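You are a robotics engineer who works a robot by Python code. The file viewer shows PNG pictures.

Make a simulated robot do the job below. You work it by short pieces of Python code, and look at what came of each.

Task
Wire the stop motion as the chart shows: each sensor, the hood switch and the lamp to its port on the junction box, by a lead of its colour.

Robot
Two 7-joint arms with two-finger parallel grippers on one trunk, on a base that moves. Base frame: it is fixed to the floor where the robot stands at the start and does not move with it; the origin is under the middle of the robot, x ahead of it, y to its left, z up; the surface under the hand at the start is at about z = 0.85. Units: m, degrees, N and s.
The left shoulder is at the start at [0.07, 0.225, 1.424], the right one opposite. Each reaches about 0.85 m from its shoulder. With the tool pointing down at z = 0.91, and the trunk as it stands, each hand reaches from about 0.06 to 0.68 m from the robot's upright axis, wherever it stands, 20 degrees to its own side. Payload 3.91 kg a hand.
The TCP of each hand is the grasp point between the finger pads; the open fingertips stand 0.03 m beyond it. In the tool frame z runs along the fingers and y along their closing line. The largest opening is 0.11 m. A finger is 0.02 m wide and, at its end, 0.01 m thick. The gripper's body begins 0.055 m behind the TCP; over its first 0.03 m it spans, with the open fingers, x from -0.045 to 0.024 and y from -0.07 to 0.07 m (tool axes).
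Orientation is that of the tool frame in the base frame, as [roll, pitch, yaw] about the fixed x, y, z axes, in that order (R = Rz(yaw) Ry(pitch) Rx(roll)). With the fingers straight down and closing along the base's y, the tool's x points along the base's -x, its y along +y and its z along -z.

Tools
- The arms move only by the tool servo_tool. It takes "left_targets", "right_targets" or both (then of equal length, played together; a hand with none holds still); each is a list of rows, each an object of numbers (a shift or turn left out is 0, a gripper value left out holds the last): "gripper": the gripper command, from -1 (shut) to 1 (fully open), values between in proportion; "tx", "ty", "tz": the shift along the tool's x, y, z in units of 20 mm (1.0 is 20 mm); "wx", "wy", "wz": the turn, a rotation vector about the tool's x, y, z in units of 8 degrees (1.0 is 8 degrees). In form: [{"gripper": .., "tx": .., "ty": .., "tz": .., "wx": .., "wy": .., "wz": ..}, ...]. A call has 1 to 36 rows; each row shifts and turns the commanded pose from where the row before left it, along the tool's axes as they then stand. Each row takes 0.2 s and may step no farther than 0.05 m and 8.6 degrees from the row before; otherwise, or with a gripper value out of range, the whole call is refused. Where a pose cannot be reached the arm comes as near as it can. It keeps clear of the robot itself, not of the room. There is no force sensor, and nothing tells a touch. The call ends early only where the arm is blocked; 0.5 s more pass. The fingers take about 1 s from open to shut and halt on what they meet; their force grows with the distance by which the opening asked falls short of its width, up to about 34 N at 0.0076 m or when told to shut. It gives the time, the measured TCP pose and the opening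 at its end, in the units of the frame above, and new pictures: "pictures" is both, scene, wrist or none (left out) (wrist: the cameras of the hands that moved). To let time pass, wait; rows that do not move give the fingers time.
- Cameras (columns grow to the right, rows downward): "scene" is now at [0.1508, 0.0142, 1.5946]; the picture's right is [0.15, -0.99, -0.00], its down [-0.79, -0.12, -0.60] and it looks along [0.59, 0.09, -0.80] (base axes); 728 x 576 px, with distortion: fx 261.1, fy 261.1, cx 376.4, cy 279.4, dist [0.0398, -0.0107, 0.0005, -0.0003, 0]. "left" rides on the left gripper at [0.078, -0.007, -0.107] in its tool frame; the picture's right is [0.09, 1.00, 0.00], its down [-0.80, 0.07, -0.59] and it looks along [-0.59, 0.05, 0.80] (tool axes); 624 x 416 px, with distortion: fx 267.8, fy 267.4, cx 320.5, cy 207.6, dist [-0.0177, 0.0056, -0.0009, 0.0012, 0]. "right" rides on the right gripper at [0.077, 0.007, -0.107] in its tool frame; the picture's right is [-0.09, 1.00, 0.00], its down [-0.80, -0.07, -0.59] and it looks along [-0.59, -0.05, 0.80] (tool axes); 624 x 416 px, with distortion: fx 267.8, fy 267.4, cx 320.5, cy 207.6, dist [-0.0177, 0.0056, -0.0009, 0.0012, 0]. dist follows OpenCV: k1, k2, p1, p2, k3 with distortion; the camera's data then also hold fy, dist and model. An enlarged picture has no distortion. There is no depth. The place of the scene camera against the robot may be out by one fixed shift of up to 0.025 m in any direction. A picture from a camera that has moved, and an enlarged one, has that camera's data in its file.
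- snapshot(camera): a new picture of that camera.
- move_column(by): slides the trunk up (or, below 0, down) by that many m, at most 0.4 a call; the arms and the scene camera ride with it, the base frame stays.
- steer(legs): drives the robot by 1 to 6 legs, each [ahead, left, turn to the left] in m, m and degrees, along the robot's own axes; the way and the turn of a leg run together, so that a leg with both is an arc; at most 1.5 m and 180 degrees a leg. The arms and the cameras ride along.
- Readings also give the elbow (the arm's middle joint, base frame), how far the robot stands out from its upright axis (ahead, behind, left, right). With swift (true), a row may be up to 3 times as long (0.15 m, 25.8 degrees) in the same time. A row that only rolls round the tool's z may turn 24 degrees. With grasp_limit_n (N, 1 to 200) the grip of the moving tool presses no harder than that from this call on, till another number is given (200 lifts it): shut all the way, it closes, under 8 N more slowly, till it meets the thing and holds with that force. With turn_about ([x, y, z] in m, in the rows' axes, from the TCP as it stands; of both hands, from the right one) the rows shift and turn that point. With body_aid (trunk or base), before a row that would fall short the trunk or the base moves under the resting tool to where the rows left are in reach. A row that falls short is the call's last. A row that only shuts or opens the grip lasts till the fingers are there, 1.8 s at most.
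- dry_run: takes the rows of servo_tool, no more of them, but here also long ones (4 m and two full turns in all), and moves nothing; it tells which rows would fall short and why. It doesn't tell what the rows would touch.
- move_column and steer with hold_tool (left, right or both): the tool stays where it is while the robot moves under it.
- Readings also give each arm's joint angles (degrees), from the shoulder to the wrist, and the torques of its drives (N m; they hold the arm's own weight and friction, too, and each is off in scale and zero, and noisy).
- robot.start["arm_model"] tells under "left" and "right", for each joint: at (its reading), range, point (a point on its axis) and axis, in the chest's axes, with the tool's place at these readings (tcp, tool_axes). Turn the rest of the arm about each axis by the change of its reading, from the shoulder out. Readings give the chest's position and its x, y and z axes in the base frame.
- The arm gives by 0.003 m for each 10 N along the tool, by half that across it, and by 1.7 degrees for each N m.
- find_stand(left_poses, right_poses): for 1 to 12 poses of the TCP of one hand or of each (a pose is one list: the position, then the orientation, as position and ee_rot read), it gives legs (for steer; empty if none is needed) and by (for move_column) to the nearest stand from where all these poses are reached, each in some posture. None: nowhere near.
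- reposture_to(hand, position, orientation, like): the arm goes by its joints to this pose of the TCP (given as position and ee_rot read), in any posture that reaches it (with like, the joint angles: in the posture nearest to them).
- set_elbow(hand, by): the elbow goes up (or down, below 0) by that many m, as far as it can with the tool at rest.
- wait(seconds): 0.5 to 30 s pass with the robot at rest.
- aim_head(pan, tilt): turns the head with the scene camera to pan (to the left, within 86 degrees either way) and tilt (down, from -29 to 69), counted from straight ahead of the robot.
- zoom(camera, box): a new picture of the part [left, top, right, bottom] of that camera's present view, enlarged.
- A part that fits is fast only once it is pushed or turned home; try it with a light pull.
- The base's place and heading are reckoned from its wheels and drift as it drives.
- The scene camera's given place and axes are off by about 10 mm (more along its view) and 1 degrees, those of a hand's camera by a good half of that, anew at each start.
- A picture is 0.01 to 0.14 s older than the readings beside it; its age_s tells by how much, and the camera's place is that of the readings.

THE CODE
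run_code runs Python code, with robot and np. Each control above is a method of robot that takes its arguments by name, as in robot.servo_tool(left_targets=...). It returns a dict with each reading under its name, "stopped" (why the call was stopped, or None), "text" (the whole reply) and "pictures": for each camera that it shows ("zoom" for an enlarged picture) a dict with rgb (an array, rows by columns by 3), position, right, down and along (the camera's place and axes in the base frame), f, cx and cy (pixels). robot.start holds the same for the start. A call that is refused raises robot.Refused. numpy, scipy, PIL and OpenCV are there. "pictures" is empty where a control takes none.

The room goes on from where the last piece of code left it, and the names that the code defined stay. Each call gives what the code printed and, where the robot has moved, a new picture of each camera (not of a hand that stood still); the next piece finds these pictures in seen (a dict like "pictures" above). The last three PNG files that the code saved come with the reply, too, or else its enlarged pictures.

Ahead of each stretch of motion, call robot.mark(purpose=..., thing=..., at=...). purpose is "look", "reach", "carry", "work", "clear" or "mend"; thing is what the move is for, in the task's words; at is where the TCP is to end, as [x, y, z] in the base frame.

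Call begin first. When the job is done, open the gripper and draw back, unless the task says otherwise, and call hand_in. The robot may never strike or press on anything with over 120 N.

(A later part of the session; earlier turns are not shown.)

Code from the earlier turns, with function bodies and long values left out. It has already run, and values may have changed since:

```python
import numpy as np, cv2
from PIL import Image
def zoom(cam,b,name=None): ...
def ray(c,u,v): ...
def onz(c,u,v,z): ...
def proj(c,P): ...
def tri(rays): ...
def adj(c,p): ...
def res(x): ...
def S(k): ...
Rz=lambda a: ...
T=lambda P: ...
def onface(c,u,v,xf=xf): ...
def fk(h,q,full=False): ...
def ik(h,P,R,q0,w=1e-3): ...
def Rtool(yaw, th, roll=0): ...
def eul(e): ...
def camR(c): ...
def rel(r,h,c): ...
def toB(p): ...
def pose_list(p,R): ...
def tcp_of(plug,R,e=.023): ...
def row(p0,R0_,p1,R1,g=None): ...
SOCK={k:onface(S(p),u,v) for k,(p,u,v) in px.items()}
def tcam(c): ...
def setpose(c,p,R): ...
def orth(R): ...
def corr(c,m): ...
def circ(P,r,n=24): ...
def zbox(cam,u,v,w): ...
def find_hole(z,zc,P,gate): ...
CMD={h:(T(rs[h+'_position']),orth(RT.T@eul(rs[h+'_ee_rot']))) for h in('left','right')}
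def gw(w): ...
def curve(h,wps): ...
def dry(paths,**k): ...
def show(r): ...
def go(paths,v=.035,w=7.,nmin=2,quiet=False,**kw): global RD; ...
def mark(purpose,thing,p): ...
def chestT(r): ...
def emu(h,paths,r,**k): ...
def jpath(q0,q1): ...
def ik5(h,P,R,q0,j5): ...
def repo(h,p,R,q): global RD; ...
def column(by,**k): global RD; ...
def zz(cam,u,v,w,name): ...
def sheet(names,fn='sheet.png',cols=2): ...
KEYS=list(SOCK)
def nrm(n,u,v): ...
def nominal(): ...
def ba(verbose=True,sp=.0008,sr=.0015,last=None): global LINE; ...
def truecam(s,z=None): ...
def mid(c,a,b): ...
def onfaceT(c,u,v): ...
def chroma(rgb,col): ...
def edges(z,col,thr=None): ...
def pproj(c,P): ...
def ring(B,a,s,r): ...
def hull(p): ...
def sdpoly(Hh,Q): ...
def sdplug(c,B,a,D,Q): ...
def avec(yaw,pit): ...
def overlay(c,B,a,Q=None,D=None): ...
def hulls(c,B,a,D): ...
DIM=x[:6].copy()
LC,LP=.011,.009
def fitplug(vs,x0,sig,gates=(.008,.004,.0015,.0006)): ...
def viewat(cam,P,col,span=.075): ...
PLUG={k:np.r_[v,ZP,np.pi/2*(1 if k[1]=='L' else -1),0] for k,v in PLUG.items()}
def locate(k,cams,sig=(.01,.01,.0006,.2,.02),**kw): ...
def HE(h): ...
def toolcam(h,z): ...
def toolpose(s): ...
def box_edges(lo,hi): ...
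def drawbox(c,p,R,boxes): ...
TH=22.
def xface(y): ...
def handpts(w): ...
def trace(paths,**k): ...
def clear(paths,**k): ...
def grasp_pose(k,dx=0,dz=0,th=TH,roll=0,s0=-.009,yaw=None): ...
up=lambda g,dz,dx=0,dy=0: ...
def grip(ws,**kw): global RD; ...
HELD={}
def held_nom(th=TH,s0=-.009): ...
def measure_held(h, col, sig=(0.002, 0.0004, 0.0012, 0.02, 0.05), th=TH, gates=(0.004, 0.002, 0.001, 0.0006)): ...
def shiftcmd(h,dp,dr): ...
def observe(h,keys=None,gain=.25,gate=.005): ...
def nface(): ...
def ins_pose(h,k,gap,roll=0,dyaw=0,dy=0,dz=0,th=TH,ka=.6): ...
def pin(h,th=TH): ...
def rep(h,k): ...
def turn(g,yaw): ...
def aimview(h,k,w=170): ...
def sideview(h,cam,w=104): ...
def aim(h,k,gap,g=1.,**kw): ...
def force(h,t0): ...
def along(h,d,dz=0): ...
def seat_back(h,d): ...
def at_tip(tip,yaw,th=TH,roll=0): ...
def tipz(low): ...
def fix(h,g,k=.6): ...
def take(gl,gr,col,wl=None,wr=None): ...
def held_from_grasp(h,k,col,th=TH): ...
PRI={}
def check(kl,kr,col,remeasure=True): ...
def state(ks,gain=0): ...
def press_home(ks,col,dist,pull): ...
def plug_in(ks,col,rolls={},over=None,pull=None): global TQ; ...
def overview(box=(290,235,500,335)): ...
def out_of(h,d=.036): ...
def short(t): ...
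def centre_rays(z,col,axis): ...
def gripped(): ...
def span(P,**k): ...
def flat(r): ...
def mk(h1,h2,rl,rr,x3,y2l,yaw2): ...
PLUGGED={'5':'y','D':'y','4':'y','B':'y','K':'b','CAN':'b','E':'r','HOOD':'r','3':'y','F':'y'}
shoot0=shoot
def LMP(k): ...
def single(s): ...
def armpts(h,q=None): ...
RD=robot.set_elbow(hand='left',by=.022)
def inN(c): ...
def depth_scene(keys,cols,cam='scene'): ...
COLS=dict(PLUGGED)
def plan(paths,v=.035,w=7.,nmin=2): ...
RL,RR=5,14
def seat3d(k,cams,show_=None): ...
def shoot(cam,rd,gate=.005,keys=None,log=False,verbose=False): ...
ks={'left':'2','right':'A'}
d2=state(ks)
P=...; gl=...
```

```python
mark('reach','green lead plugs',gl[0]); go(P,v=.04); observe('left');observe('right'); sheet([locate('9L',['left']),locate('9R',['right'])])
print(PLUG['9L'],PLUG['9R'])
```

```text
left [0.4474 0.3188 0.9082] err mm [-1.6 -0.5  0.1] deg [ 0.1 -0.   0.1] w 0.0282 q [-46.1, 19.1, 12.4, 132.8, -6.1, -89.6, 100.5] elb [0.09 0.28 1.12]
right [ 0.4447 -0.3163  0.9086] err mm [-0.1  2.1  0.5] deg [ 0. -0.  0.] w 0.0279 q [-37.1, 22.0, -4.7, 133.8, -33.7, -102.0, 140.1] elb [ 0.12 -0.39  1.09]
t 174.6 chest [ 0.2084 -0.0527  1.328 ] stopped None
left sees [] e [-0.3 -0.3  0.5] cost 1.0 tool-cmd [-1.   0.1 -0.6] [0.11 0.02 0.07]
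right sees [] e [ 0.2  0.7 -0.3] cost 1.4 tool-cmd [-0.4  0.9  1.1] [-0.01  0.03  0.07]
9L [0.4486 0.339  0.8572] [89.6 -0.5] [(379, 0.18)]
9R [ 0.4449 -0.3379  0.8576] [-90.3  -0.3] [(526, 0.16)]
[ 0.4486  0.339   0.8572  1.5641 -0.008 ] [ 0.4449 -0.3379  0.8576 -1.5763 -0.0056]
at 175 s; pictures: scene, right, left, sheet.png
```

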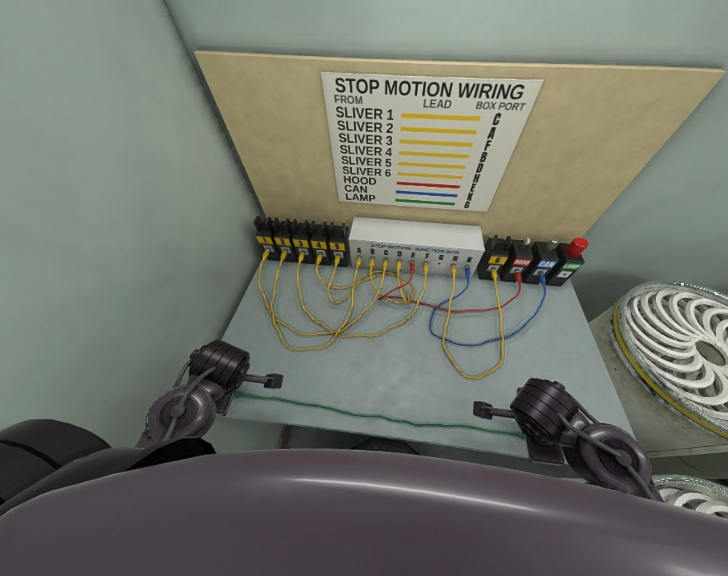

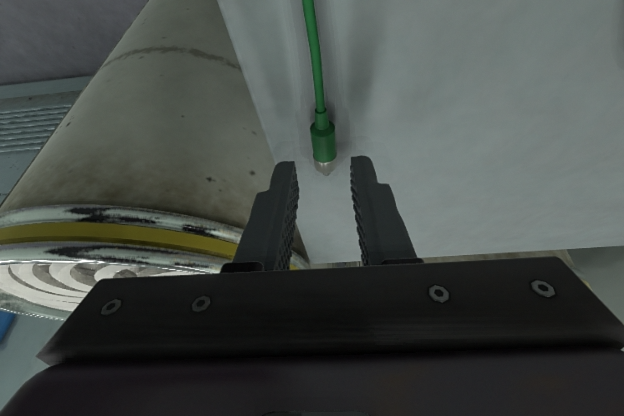

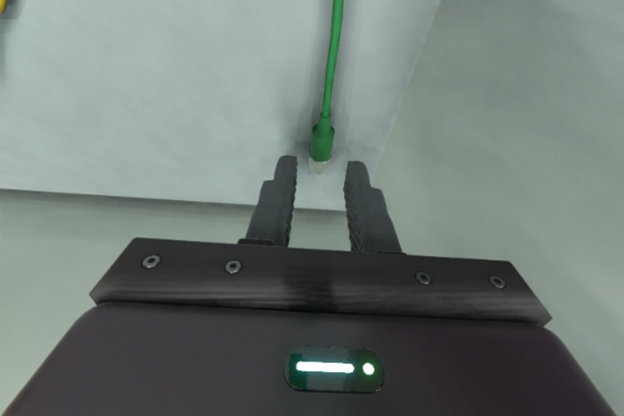

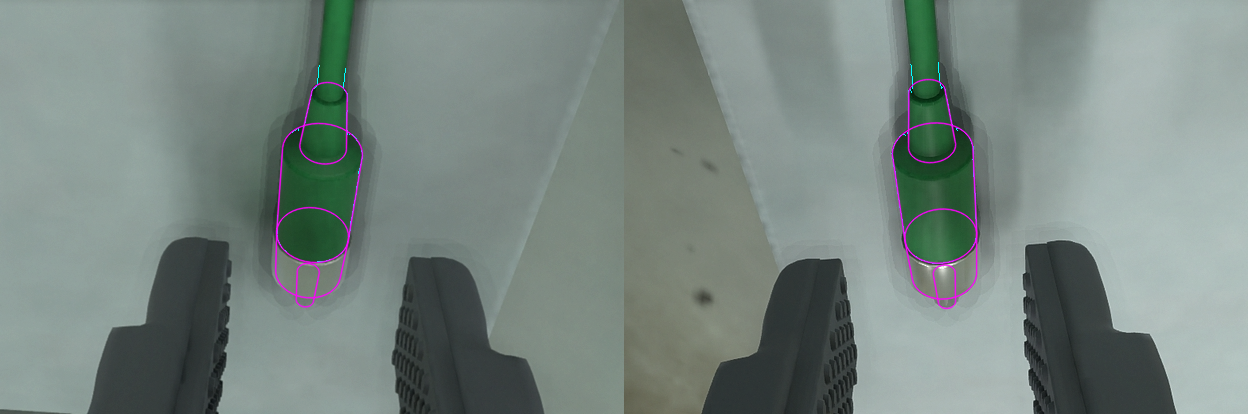

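```python
gl=grasp_pose('9L',dz=-.0005);gr=grasp_pose('9R',dz=-.0004)
mark('reach','green lead plugs',gl[0])
take(gl,gr,'g')
sheet([held_from_grasp('left','9L','g'),held_from_grasp('right','9R','g')],'h.png')
print(gripped())
```

```text
left clear mm panel/table/wall [347.8   0.7 110.2] | right clear mm panel/table/wall [354.5   0.2 624.6] | (3, 'every row is in reach')
left [0.4475 0.3179 0.8824] err mm [-1.4 -0.8 -0.4] deg [0.1 0.1 0. ] w 0.0128 q [-45.8, 22.5, 9.2, 128.7, -5.1, -86.4, 104.0] elb [0.09 0.29 1.12]
right [ 0.4434 -0.3188  0.8808] err mm [-1.7 -0.8 -1.5] deg [-0. -0. -0.] w 0.0132 q [-35.7, 26.0, -7.7, 129.2, -33.7, -98.2, 144.8] elb [ 0.14 -0.41  1.1 ]
t 176.4 chest [ 0.2085 -0.0527  1.328 ] stopped None
left sees [] e [-0.2  0.5  0. ] cost 1.1 tool-cmd [-0.9 -1.4 -0.3] [ 0.21  0.04 -0.07]
left prior [1.37 0.   0.44] -0.2
left held: d vs nominal [1.   0.07 0.38] [-0.8 -0.2] [(334, 1.81)]
right sees [] e [-0.4 -0.2 -0.9] cost 2.2 tool-cmd [-1.2 -0.6  0.1] [-0.07 -0.01 -0.07]
right prior [-0.94  0.    0.63] -0.1
right held: d vs nominal [-0.56 -0.15  0.79] [-0.1  0. ] [(727, 0.67)]
True
at 176 s; pictures: scene, right, left, h.png
```

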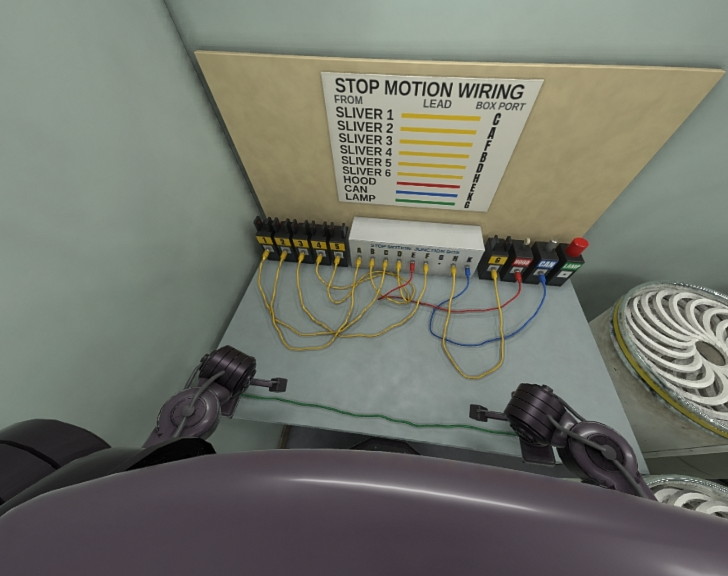

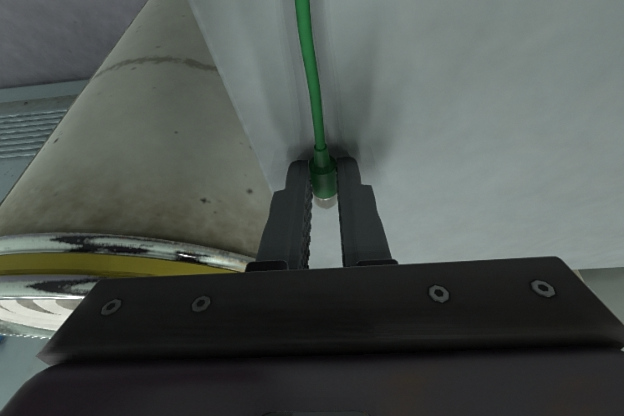

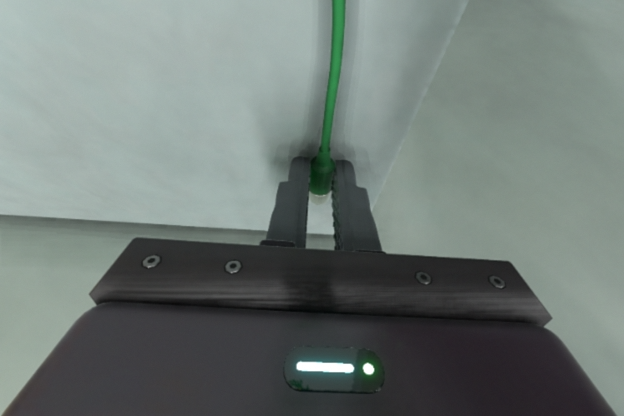

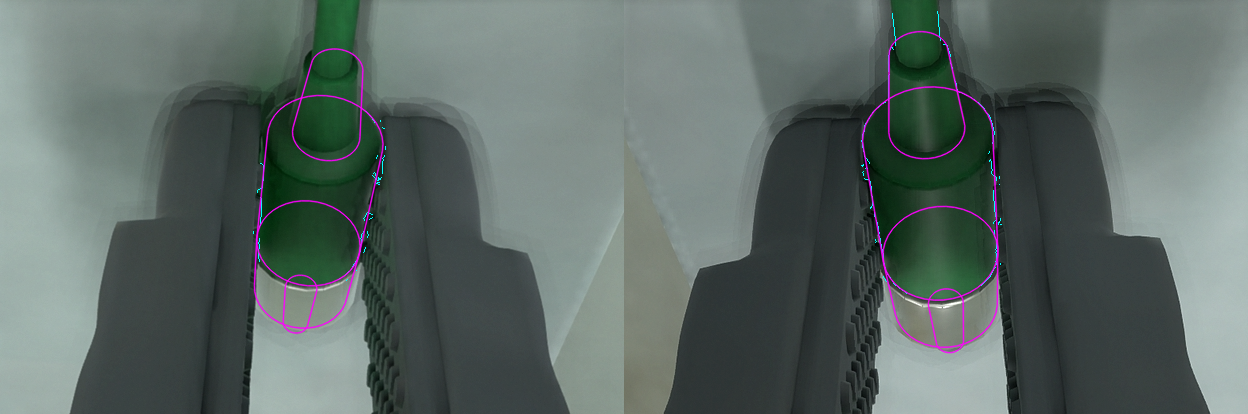

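```python
import inspect
EASE=[.15,.25,.35,.45,.6,.75,.9]
def mk(RL):
    return {'left':[turn(up(CMD['left'],.03,.03,-.01),-8),at_tip([.56,.275,tipz(.08)],62,TH,0),at_tip([.66,.13,tipz(.10)],35,TH,RL*.3),at_tip([.74,-.04,tipz(.10)],12,TH,RL*.7),
               ins_pose('left','G',.048,dz=.028,roll=RL),ins_pose('left','G',.028,dz=.002,roll=RL),ins_pose('left','G',.009,roll=RL)],
       'right':[turn(up(CMD['right'],.03,.03,.01),8),at_tip([.56,-.345,tipz(.08)],-62,TH,0),at_tip([.66,-.40,tipz(.10)],-35,TH,0),at_tip([.74,-.46,tipz(.10)],-12,TH,0),
               ins_pose('right','LAMP',.048,dz=.028),ins_pose('right','LAMP',.028,dz=.002),ins_pose('right','LAMP',.009)]}
for RL in (0,-4,-8,-12):
    P=mk(RL);print(RL);clear(P,v=.032);span(P,v=.032)
    print(short(dry({'left':P['left']+[ins_pose('left','G',-.02,roll=RL)],'right':P['right']+[ins_pose('right','LAMP',-.02)]},v=.032)[1]))
print(HELD,PRI)
```

```text
0
left clear mm panel/table/wall [ 29.6   4.1 111.6] | right clear mm panel/table/wall [ 28.2   3.6 613.3] | (26, 'every row is in reach')
span 0.659 [0.657, 0.653, 0.647, 0.641, 0.636, 0.632]
ok
-4
left clear mm panel/table/wall [ 29.6   4.1 111.6] | right clear mm panel/table/wall [ 28.2   3.6 613.3] | (26, 'every row is in reach')
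span 0.659 [0.657, 0.653, 0.647, 0.641, 0.636, 0.632]
ok
-8
left clear mm panel/table/wall [ 29.6   4.1 111.6] | right clear mm panel/table/wall [ 28.2   3.6 613.2] | (26, 'every row is in reach')
span 0.659 [0.657, 0.653, 0.647, 0.641, 0.636, 0.632]
ok
-12
left clear mm panel/table/wall [ 29.6   4.1 111.6] | right clear mm panel/table/wall [ 28.2   3.6 613.2] | (26, 'every row is in reach')
span 0.659 [0.657, 0.653, 0.647, 0.641, 0.636, 0.632]
ok
{'left': array([ 0.0212,  0.0001, -0.0253, -0.0143, -0.0041]), 'right': array([ 0.0197, -0.0002, -0.0249, -0.0025,  0.0006])} {'left': array([ 0.0216,  0.    , -0.0252,  0.    , -0.0036]), 'right': array([ 0.0193,  0.    , -0.025 ,  0.    , -0.0012])}
at 176 s; pictures: scene
```

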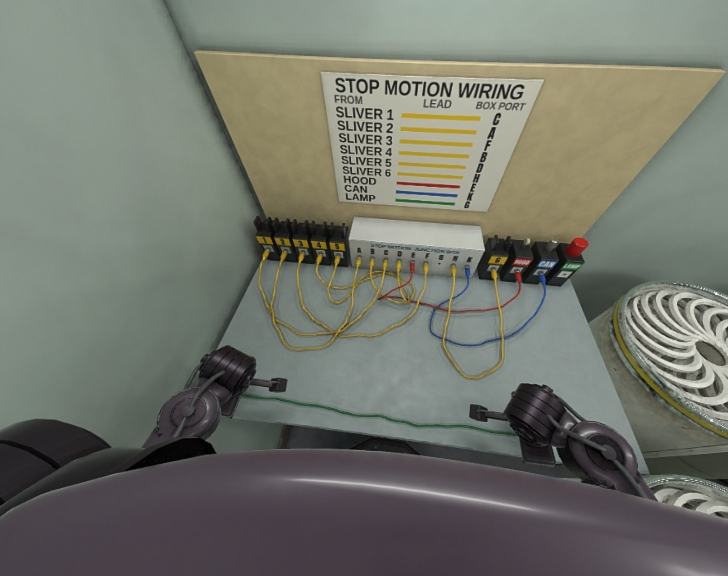

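```python
RL=-6
P=mk(RL)
mark('carry','green lead to port G and the lamp',P['left'][-1][0])
go(P,v=.032); EASE=[]
check('G','LAMP','g')
```

```text
left [ 0.8056 -0.1416  0.9358] err mm [-1.4 -1.5  0.6] deg [-0.2 -0.1  0.1] w 0.0129 q [36.3, -7.9, -38.3, 63.2, -24.9, -74.0, 66.5] elb [0.47 0.12 1.1 ]
right [ 0.8136 -0.4943  0.9351] err mm [ 3.1 -1.8  0.2] deg [ 0.3 -0.  -0.2] w 0.0132 q [27.1, 15.4, 27.1, 68.0, -48.4, -74.5, 18.1] elb [ 0.42 -0.36  1.08]
t 182.8 chest [ 0.2135 -0.0561  1.329 ] stopped None
left sees ['G', 'E*', 'K*', 'D*', 'C*'] e [-0.  -0.9  1.5] cost 4.9 tool-cmd [-1.1 -1.5  0.9] [-0.11  0.02 -0.02]
left held: d vs nominal [ 0.46 -0.18  0.67] [0.1 0.1] [(620, 0.81)]
left G pin tip rel. hole mm [-10.7  -1.4   1.3] axis yaw/pitch [0.6 0.1]
right sees ['CAN*', 'HOOD*'] e [-0.3 -0.3 -1.2] cost 2.5 tool-cmd [ 2.9 -1.9  0.6] [ 0.08 -0.07 -0.25]
right held: d vs nominal [-0.73 -0.12  0.99] [-0.4  0.2] [(705, 0.55)]
right LAMP pin tip rel. hole mm [-6.3 -2.1  0.9] axis yaw/pitch [-0.5  0.2]
at 183 s; pictures: scene, right, left, sheet.png
```

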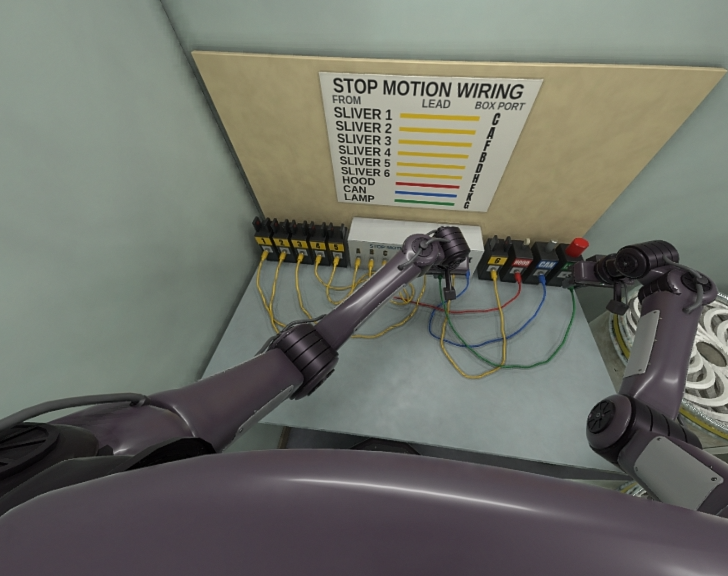

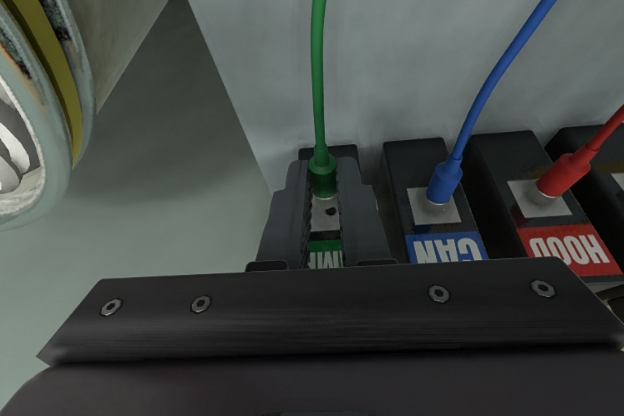

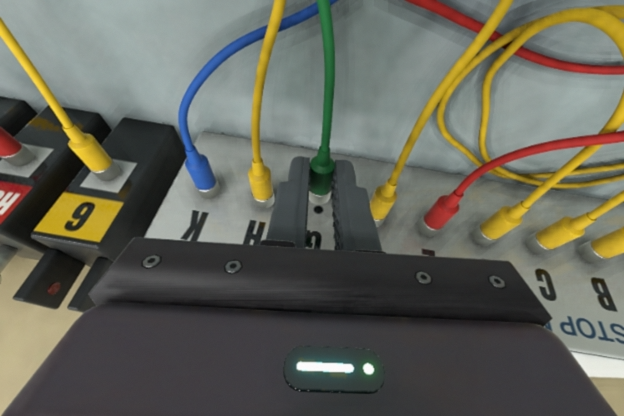

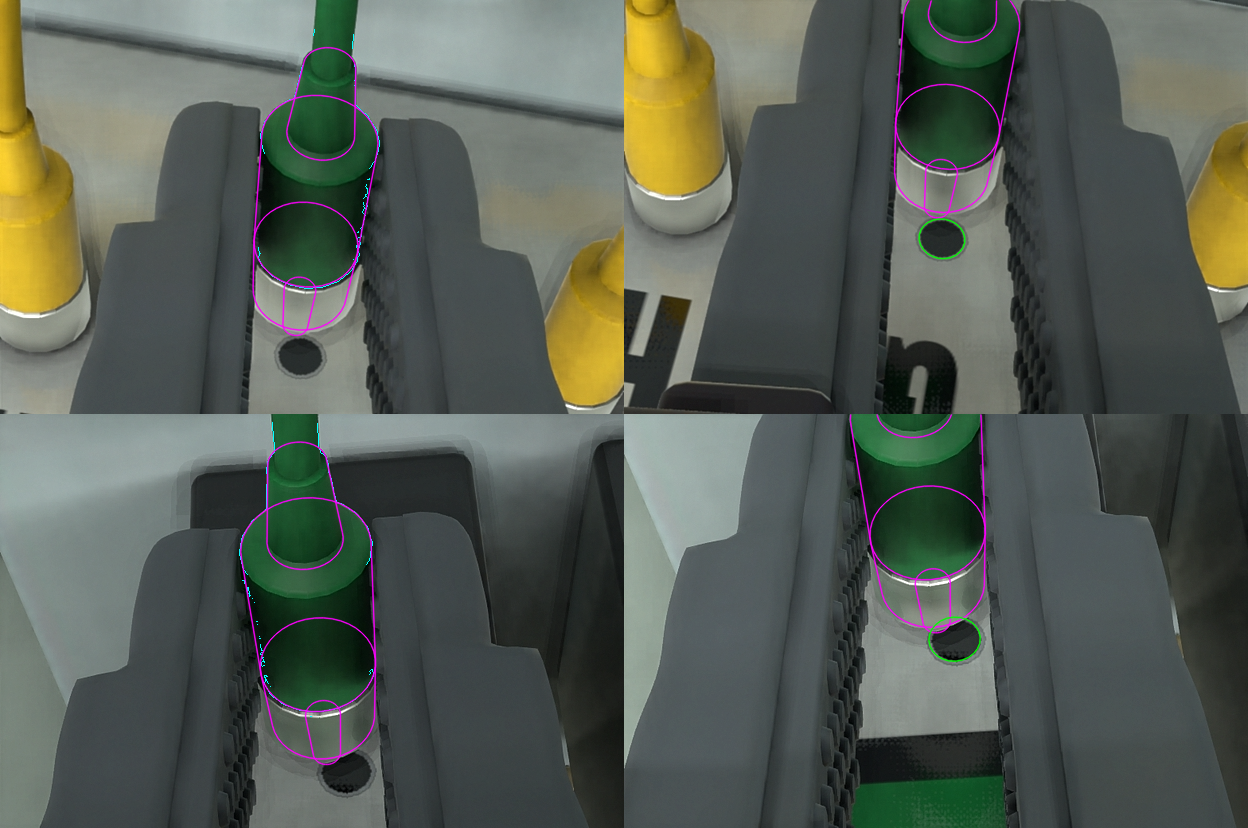

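```python
mark('carry','green lead to port G and the lamp',aim('left','G',.0035,.8,roll=RL)[0])
go({'left':[aim('left','G',.0035,.8,roll=RL)],'right':[aim('right','LAMP',.003,.8)]},v=.004)
check('G','LAMP','g',remeasure=False)
for k in ['6','H','K']:
    try: seat3d(k,['left'])
    except Exception as e: print(k,e)
```

```text
left [ 0.813  -0.1398  0.9352] err mm [-0.8 -0.9  0.9] deg [-0.3 -0.1  0.1] w 0.0129 q [37.4, -8.2, -37.7, 61.1, -25.0, -72.9, 65.6] elb [0.47 0.11 1.11]
right [ 0.8166 -0.4911  0.9342] err mm [ 1.6  0.3 -0.2] deg [ 0.2 -0.1 -0.1] w 0.0132 q [27.6, 15.5, 26.7, 67.3, -48.2, -74.3, 17.8] elb [ 0.43 -0.37  1.08]
t 184.0 chest [ 0.2135 -0.0562  1.329 ] stopped None
left sees ['H*', 'E*', 'K*', 'D*', 'C*'] e [-1.5 -1.4  1.3] cost 6.7 tool-cmd [-0.3 -0.9  0.4] [-0.17  0.02 -0.07]
left G pin tip rel. hole mm [-3.2 -0.1 -0.1] axis yaw/pitch [-0.  0.]
right sees ['CAN*', 'HOOD*'] e [-1.2 -0.6 -1.5] cost 3.8 tool-cmd [ 1.4 -0.3  0. ] [ 0.22 -0.11 -0.12]
right LAMP pin tip rel. hole mm [-3.3  0.9 -0.3] axis yaw/pitch [-0.1  0.1]
6 B off mm [-2.88  3.01  1.45] yaw/pitch [-1.8  0.8] [(978, 0.28)]
H B off mm [-1.49  0.56  1.22] yaw/pitch [-0.1 -0. ] [(728, 0.2)]
K B off mm [-1.66  0.99  1.2 ] yaw/pitch [-0.   0.3] [(905, 0.31)]
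at 184 s; pictures: scene, left, sheet.png
```

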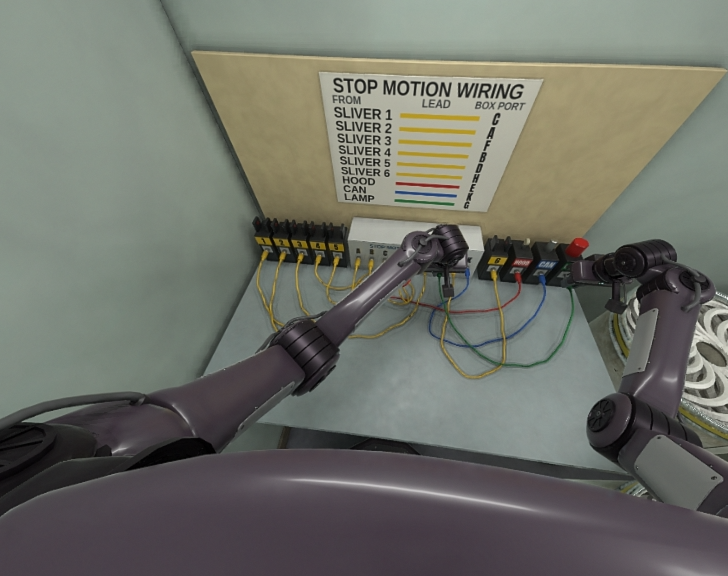

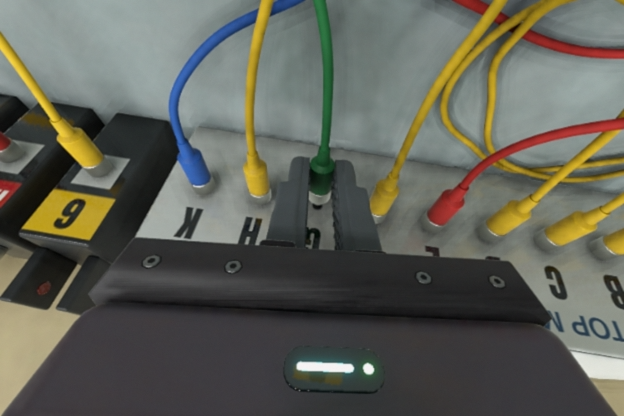

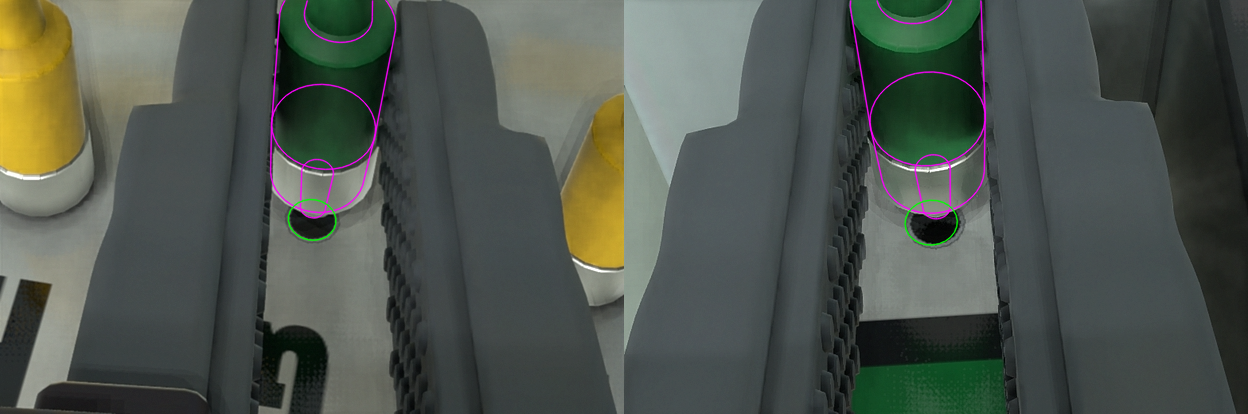

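```python
ok=plug_in({'left':'G','right':'LAMP'},'g',rolls={'left':RL},over=.02);print(ok)
```

```text
left 5 tool-cmd [-5.  -0.4  0.6] F [11.6 -0.8 -0.4] left G pin tip rel. hole mm [ 5.1 -0.1  0.1] axis yaw/pitch [-0.5 -0.3]
right 2 tool-cmd [-5.9 -0.2  0.8] F [ 8.5 -2.8 -0. ] right LAMP pin tip rel. hole mm [3.2 0.1 0.5] axis yaw/pitch [ 0.  -0.3]
left 5 tool-cmd [-10.5  -0.5   1.1] F [23.8 -2.4 -3. ] left G pin tip rel. hole mm [ 9.4 -0.1 -0. ] axis yaw/pitch [-0.5 -0.5]
right 2 tool-cmd [-10.2  -0.3   1.5] F [14.3 -2.7 -0.6] right LAMP pin tip rel. hole mm [ 8.6 -0.1  0.6] axis yaw/pitch [-0.1 -0.6]
left held: d vs nominal [ 0.45 -0.03  0.74] [0.2 0.4] [(646, 0.64)]
right held: d vs nominal [-0.79 -0.09  1.04] [-0.1  0.3] [(658, 0.47)]
left G pin tip rel. hole mm [9.4 0.1 0.1] axis yaw/pitch [-0.3 -0.3]
right LAMP pin tip rel. hole mm [8.6 0.  0.7] axis yaw/pitch [ 0.1 -0.5]
left 5 tool-cmd [ 3.1 -0.5  0.6] F [-5.2  1.2  0.2] left G pin tip rel. hole mm [9.3 0.1 0.2] axis yaw/pitch [0.  0.6]
right 2 tool-cmd [3.4 0.  0.4] F [-7.8  0.7  0.4] right LAMP pin tip rel. hole mm [9.  0.3 0.3] axis yaw/pitch [0.2 0.7]
HOLDS
True
at 187 s; pictures: scene, right, left, sheet.png
```

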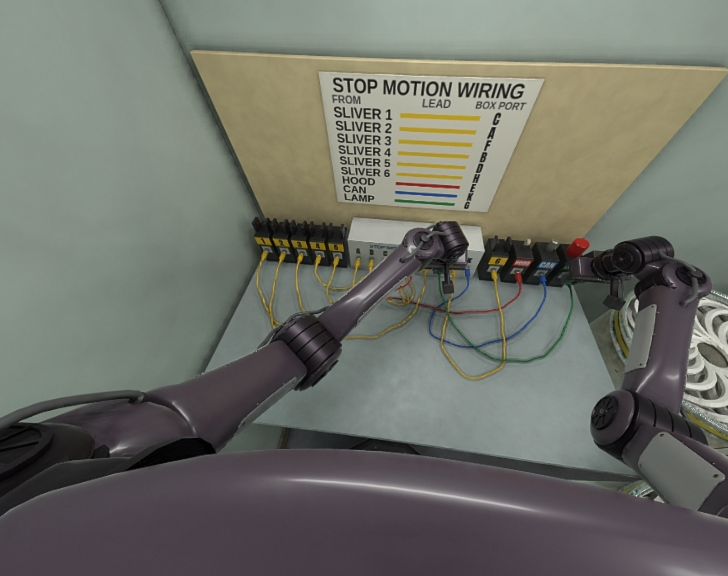

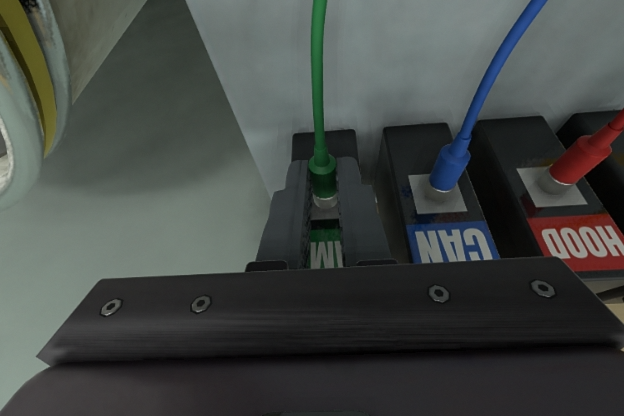

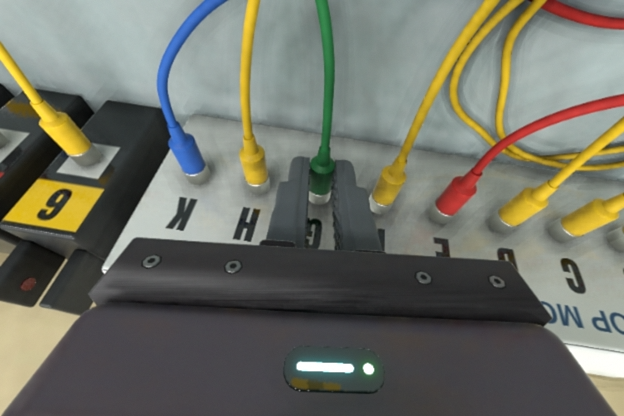

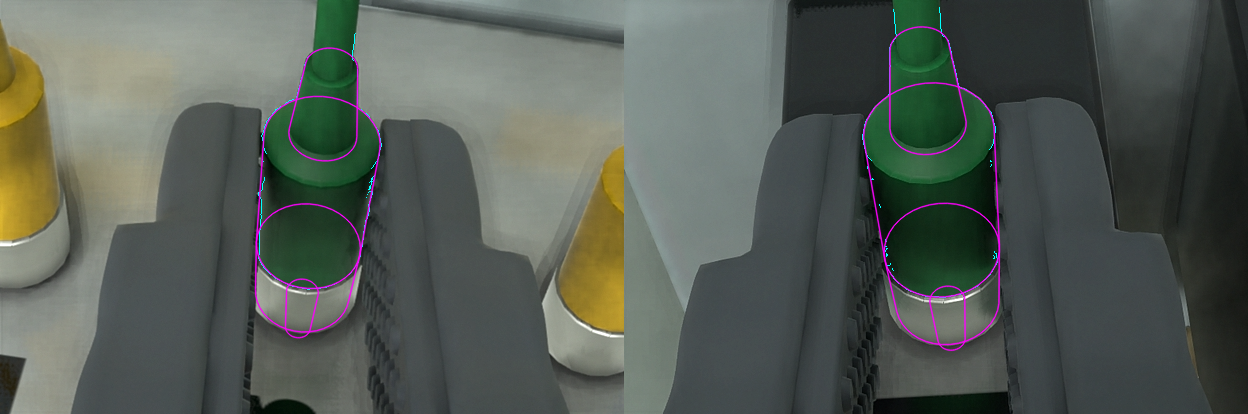

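```python
PLUGGED.update({'G':'g','LAMP':'g'})
print(COLS)
COLS.update({'G':'g','LAMP':'g'})
observe('left',gain=0) if True else None
ims=[]
for k,c in [('6','left'),('K','left'),('H','left'),('CAN','right'),('HOOD','right'),('F','left')]:
    try: ims.append(seat3d(k,[c]))
    except Exception as e: print(k,e)
sheet(ims)
```

```text
{'5': 'y', 'D': 'y', '4': 'y', 'B': 'y', 'K': 'b', 'CAN': 'b', 'E': 'r', 'HOOD': 'r', '3': 'y', 'F': 'y', 'H': 'y', '6': 'y', '1': 'y', 'C': 'y', '2': 'y', 'A': 'y', 'G': 'g', 'LAMP': 'g'}
left sees ['H*', 'E*', 'K*', 'D*', 'C*'] e [ 0.5 -1.   1.6] cost 4.2 tool-cmd [ 3.1 -0.5  0.6] [ 0.01 -0.32 -0.23]
6 B off mm [-2.88  3.01  1.59] yaw/pitch [-2.  1.] [(1043, 0.24)]
K B off mm [-1.79  1.07  1.32] yaw/pitch [-0.2  0.1] [(942, 0.25)]
H B off mm [-1.56  0.62  1.31] yaw/pitch [-0.3 -0. ] [(743, 0.19)]
CAN B off mm [-1.65 -0.74  1.  ] yaw/pitch [ 0.7 -0.1] [(898, 0.17)]
HOOD B off mm [-1.99 -2.04  1.53] yaw/pitch [ 2.1 -1.3] [(1117, 0.26)]
F B off mm [-1.59 -0.3   1.11] yaw/pitch [-0.   0.3] [(854, 0.19)]
at 187 s; pictures: sheet.png
```

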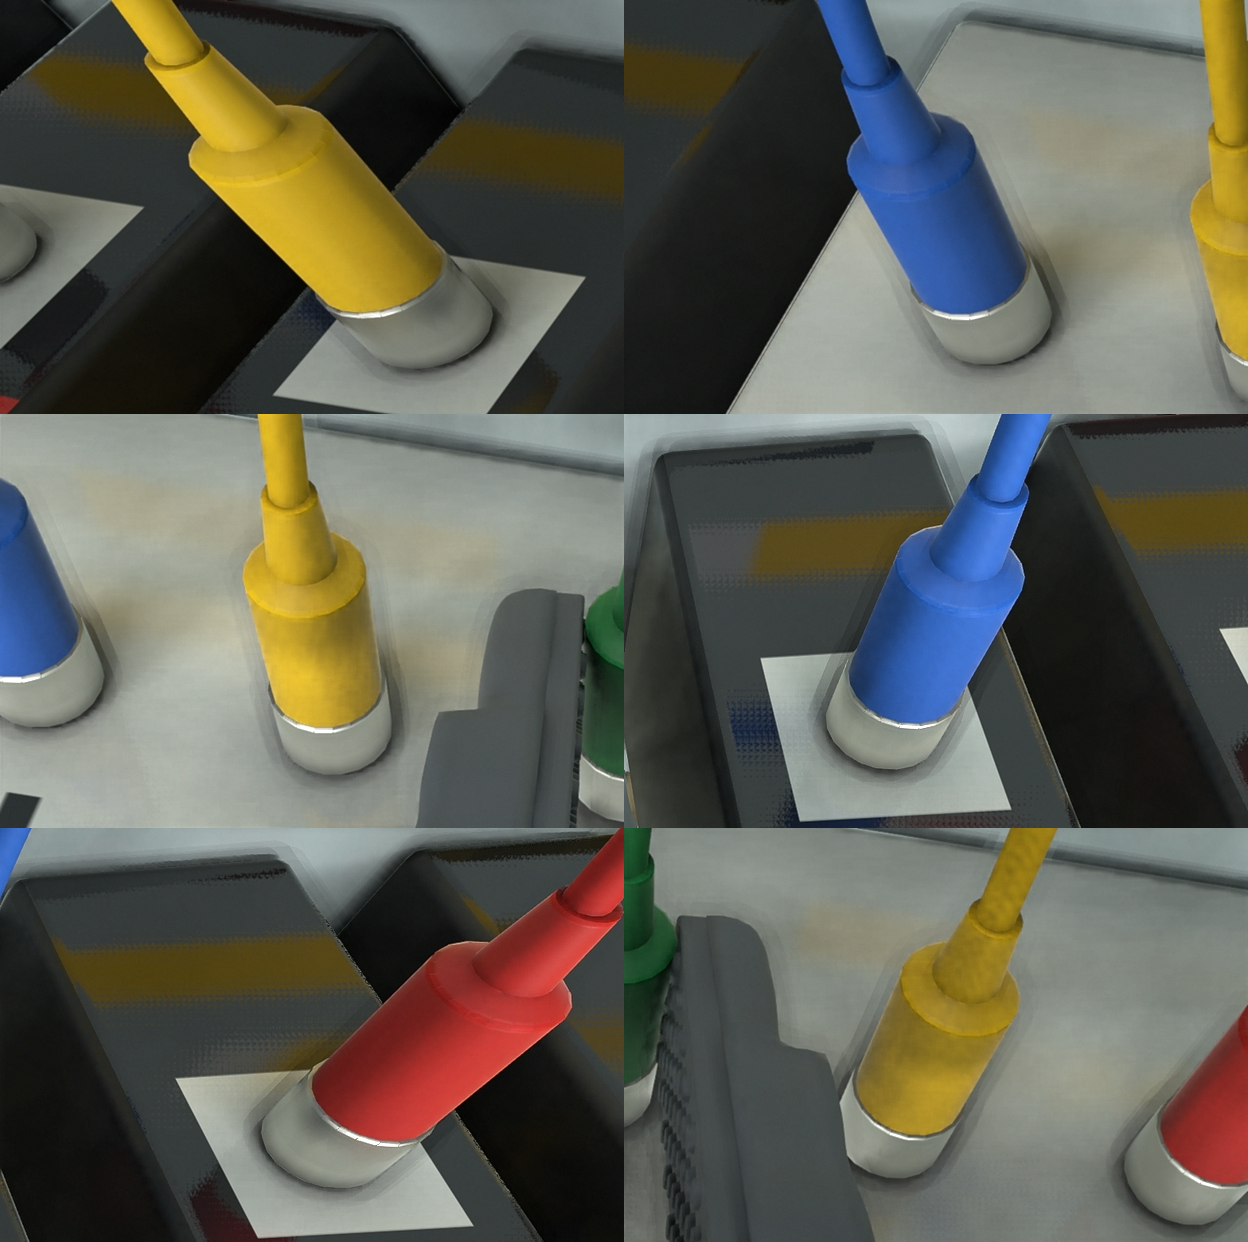

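```python
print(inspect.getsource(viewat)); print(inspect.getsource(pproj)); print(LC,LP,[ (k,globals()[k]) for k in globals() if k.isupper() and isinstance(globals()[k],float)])
def rect(k,cam,half=.018,n=600):
    B=SOCK[k];zq,Q=viewat(cam,B,COLS[k],.06)
    nf=nface();ey=np.cross([0,0,1],nf)
    s=np.linspace(-half,half,n);Y,Z=np.meshgrid(-s,-s)
    Pn=B+Y.reshape(-1,1)*ey+Z.reshape(-1,1)*np.array([0,0,1.])
    uv=pproj(zq,Pn).astype(np.float32).reshape(n,n,2)
    im=cv2.remap(np.clip(zq['rgb']*1.2,0,255).astype(np.uint8),uv[...,0],uv[...,1],cv2.INTER_CUBIC)
    return im
RI={k:rect(k,c) for k,c in [('6','left'),('CAN','right'),('HOOD','right'),('K','left')]}
Image.fromarray(np.vstack([np.hstack([RI['6'],RI['CAN']]),np.hstack([RI['HOOD'],RI['K']])])).save('rect.png')
```

```text
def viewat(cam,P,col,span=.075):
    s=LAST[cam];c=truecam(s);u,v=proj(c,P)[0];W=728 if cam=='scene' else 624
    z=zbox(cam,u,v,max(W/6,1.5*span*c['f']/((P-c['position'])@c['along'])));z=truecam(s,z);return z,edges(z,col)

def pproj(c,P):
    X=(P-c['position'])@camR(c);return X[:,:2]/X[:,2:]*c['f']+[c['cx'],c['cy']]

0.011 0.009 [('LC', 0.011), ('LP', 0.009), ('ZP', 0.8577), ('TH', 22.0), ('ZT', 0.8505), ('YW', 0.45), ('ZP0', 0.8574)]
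at 187 s; pictures: rect.png
```

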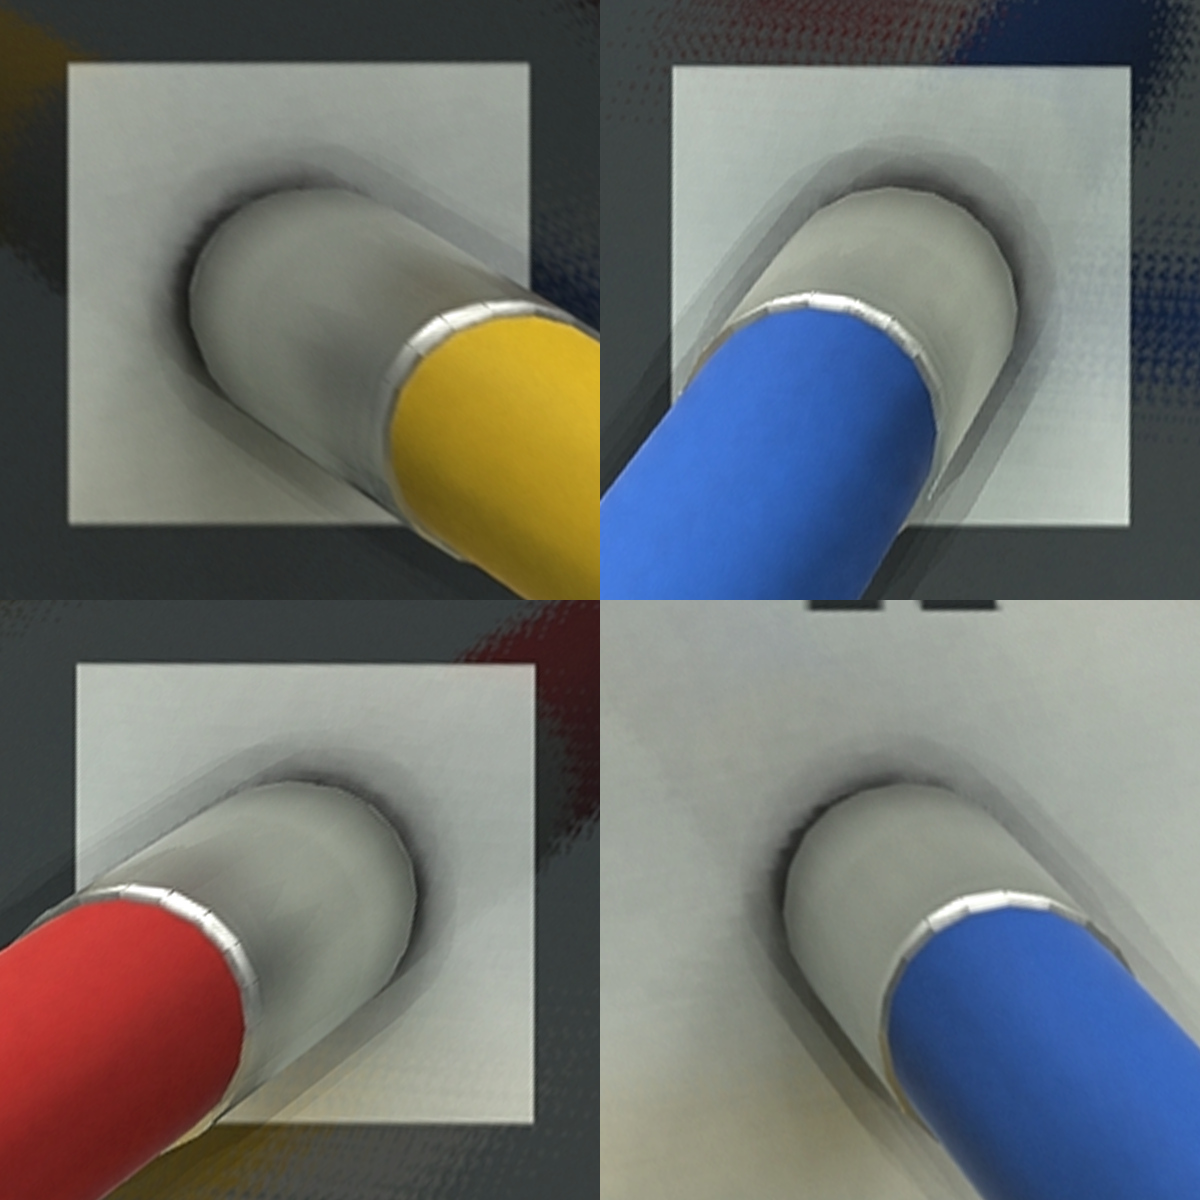

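```python
oL=out_of('left',.045);oR=out_of('right',.045)
def home(dl,dr):
    return {'left':[oL,(up(oL,.05,-.06,.04)+(.06,)),(at_tip([.60,.16,tipz(.20)],0,TH,0)+(.11,))],
            'right':[oR,(up(oR,.05,-.06,.02)+(.06,)),(at_tip([.60,-.40,tipz(.20)],0,TH,0)+(.11,))]}
P=home(0,0)
clear(P,v=.04)
```

```text
left clear mm panel/table/wall [ 21.3  73.7 232. ] | right clear mm panel/table/wall [ 20.7  74.8 792. ] | (12, "left hand would fall short: row 9, 10, 11, 12 (row 9: the arm would meet the robot's body; short by 0.025 m and 0.0 degrees; another posture of the arm reaches the last pose; with body_aid the robot looks for a place from which the rows are in reach)\nright hand would fall short: row 8, 9, 10, 11, 12 (row 8: the arm would meet the robot's body; short by 0.024 m and 0.0 degrees; another posture of the arm reaches the last pose; with body_aid the robot looks for a place from which the rows are in reach)")
at 187 s; pictures: scene
```

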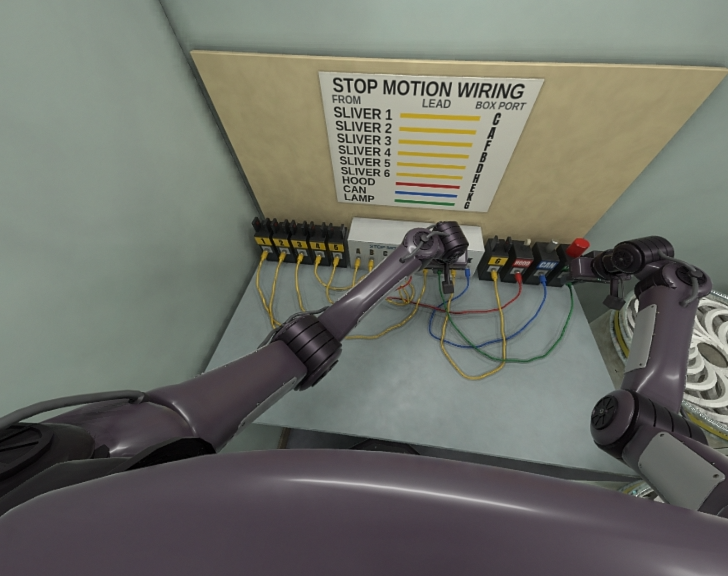

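```python
for (xl,yl,xr,yr,low,th,yw) in [(.62,.22,.62,-.45,.15,40,15),(.60,.25,.60,-.45,.14,35,25),(.58,.28,.58,-.45,.13,30,35),(.62,.25,.64,-.48,.16,45,0),(.66,.2,.68,-.48,.14,35,0)]:
    P={'left':[oL,(up(oL,.025,-.05,.05)+(.05,)),(at_tip([xl,yl,tipz(low)],yw,th,0)+(.11,))],
       'right':[oR,(up(oR,.025,-.05,.0)+(.05,)),(at_tip([xr,yr,tipz(low)],-yw,th,0)+(.11,))]}
    print((xl,yl,xr,yr,low,th,yw),short(dry(P,v=.04)[1]))
```

```text
(0.62, 0.22, 0.62, -0.45, 0.15, 40, 15) right row 12, 13 the arm would meet the robot's body 0.012
(0.6, 0.25, 0.6, -0.45, 0.14, 35, 25) ok
(0.58, 0.28, 0.58, -0.45, 0.13, 30, 35) ok
(0.62, 0.25, 0.64, -0.48, 0.16, 45, 0) right row 13 the arm would meet the robot's body 0.005
(0.66, 0.2, 0.68, -0.48, 0.14, 35, 0) ok
at 187 s; pictures: scene
```

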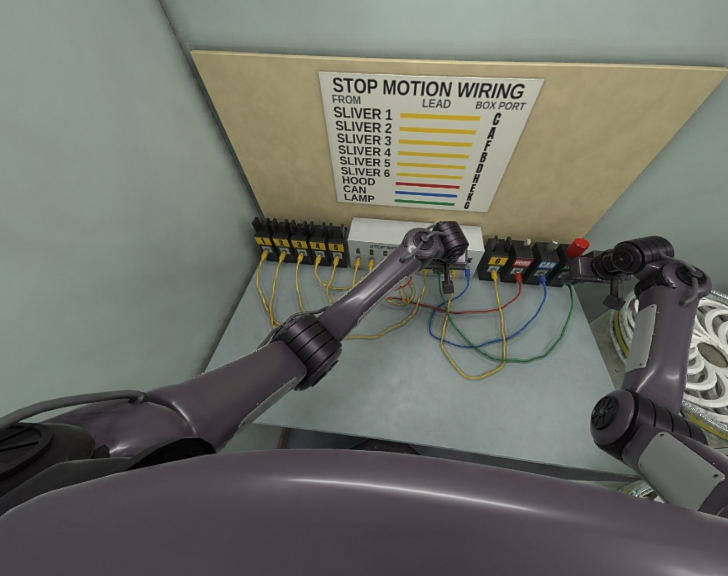

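```python
xl,yl,xr,yr,low,th,yw=(.60,.25,.60,-.45,.14,35,25)
endL=at_tip([xl,yl,tipz(low)],yw,th,0);endR=at_tip([xr,yr,tipz(low)],-yw,th,0)
mark('clear','green lead plugs',endL[0])
grip({'left':.022,'right':.024})
oL=out_of('left',.045);oR=out_of('right',.045)
P={'left':[oL,(up(oL,.025,-.05,.05)+(gw(.04),)),(endL+(1.0,))],
   'right':[oR,(up(oR,.025,-.05,.0)+(gw(.04),)),(endR+(1.0,))]}
clear(P,v=.04)
go(P,v=.04)
out=depth_scene([k for k in KEYS if k in PLUGGED],COLS)
overview((240,200,600,400))
```

```text
left [ 0.8215 -0.1394  0.9343] err mm [-1.3 -0.1  0.2] deg [ 0.1  0.  -0. ] w 0.0218 q [39.1, -9.1, -37.4, 58.1, -24.4, -72.0, 64.4] elb [0.47 0.11 1.11]
right [ 0.825  -0.4932  0.9342] err mm [-0.1 -0.9 -0. ] deg [-0.1 -0.2  0. ] w 0.0239 q [28.6, 16.4, 24.6, 65.4, -46.3, -73.2, 17.3] elb [ 0.43 -0.37  1.09]
t 188.4 chest [ 0.2132 -0.0554  1.3293] stopped None
left clear mm panel/table/wall [ 20.8  73.1 137.6] | right clear mm panel/table/wall [ 20.2  75.3 800. ] | (14, 'every row is in reach')
left [0.5845 0.2454 1.0181] err mm [ 0.1  2.7 -0.7] deg [-0.1  0.3 -0.1] w 0.1102 q [-28.9, 15.1, 13.7, 141.2, -35.0, -80.8, 61.9] elb [0.16 0.25 1.07]
right [ 0.5834 -0.4415  1.0184] err mm [-1.   1.2 -0.4] deg [-0.1  0.1 -0.2] w 0.1098 q [-15.8, -10.3, 17.2, 136.2, 45.3, -79.8, -43.1] elb [ 0.22 -0.23  1.04]
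t 194.7 chest [ 0.2095 -0.0524  1.3294] stopped None
['D*', 'E*', 'F*', 'G*', '5*', '4*', '2*', 'CAN*']
1 axial mm -0.60 lat -0.19 [(215, 0.16)]
2 axial mm -0.36 lat -0.31 [(213, 0.16)]
3 axial mm 0.18 lat -0.06 [(207, 0.15)]
4 axial mm -0.08 lat -0.20 [(206, 0.11)]
5 axial mm 0.16 lat -0.05 [(203, 0.12)]
A axial mm 0.53 lat 0.17 [(199, 0.24)]
B axial mm -0.03 lat -0.20 [(195, 0.31)]
C axial mm 0.48 lat 0.16 [(194, 0.22)]
D axial mm 0.20 lat 0.09 [(192, 0.27)]
E axial mm 0.12 lat -0.09 [(188, 0.33)]
F axial mm 0.25 lat 0.14 [(190, 0.27)]
G axial mm -0.11 lat -0.05 [(193, 0.41)]
H axial mm 0.37 lat -0.04 [(198, 0.29)]
K axial mm 0.26 lat -0.11 [(204, 0.29)]
6 axial mm -0.56 lat 0.32 [(205, 0.2)]
HOOD axial mm 0.26 lat 0.03 [(221, 0.13)]
CAN axial mm -0.02 lat 0.15 [(232, 0.14)]
LAMP axial mm 0.17 lat 0.03 [(232, 0.28)]
at 195 s; pictures: scene, right, left, sheet.png, over.png
```

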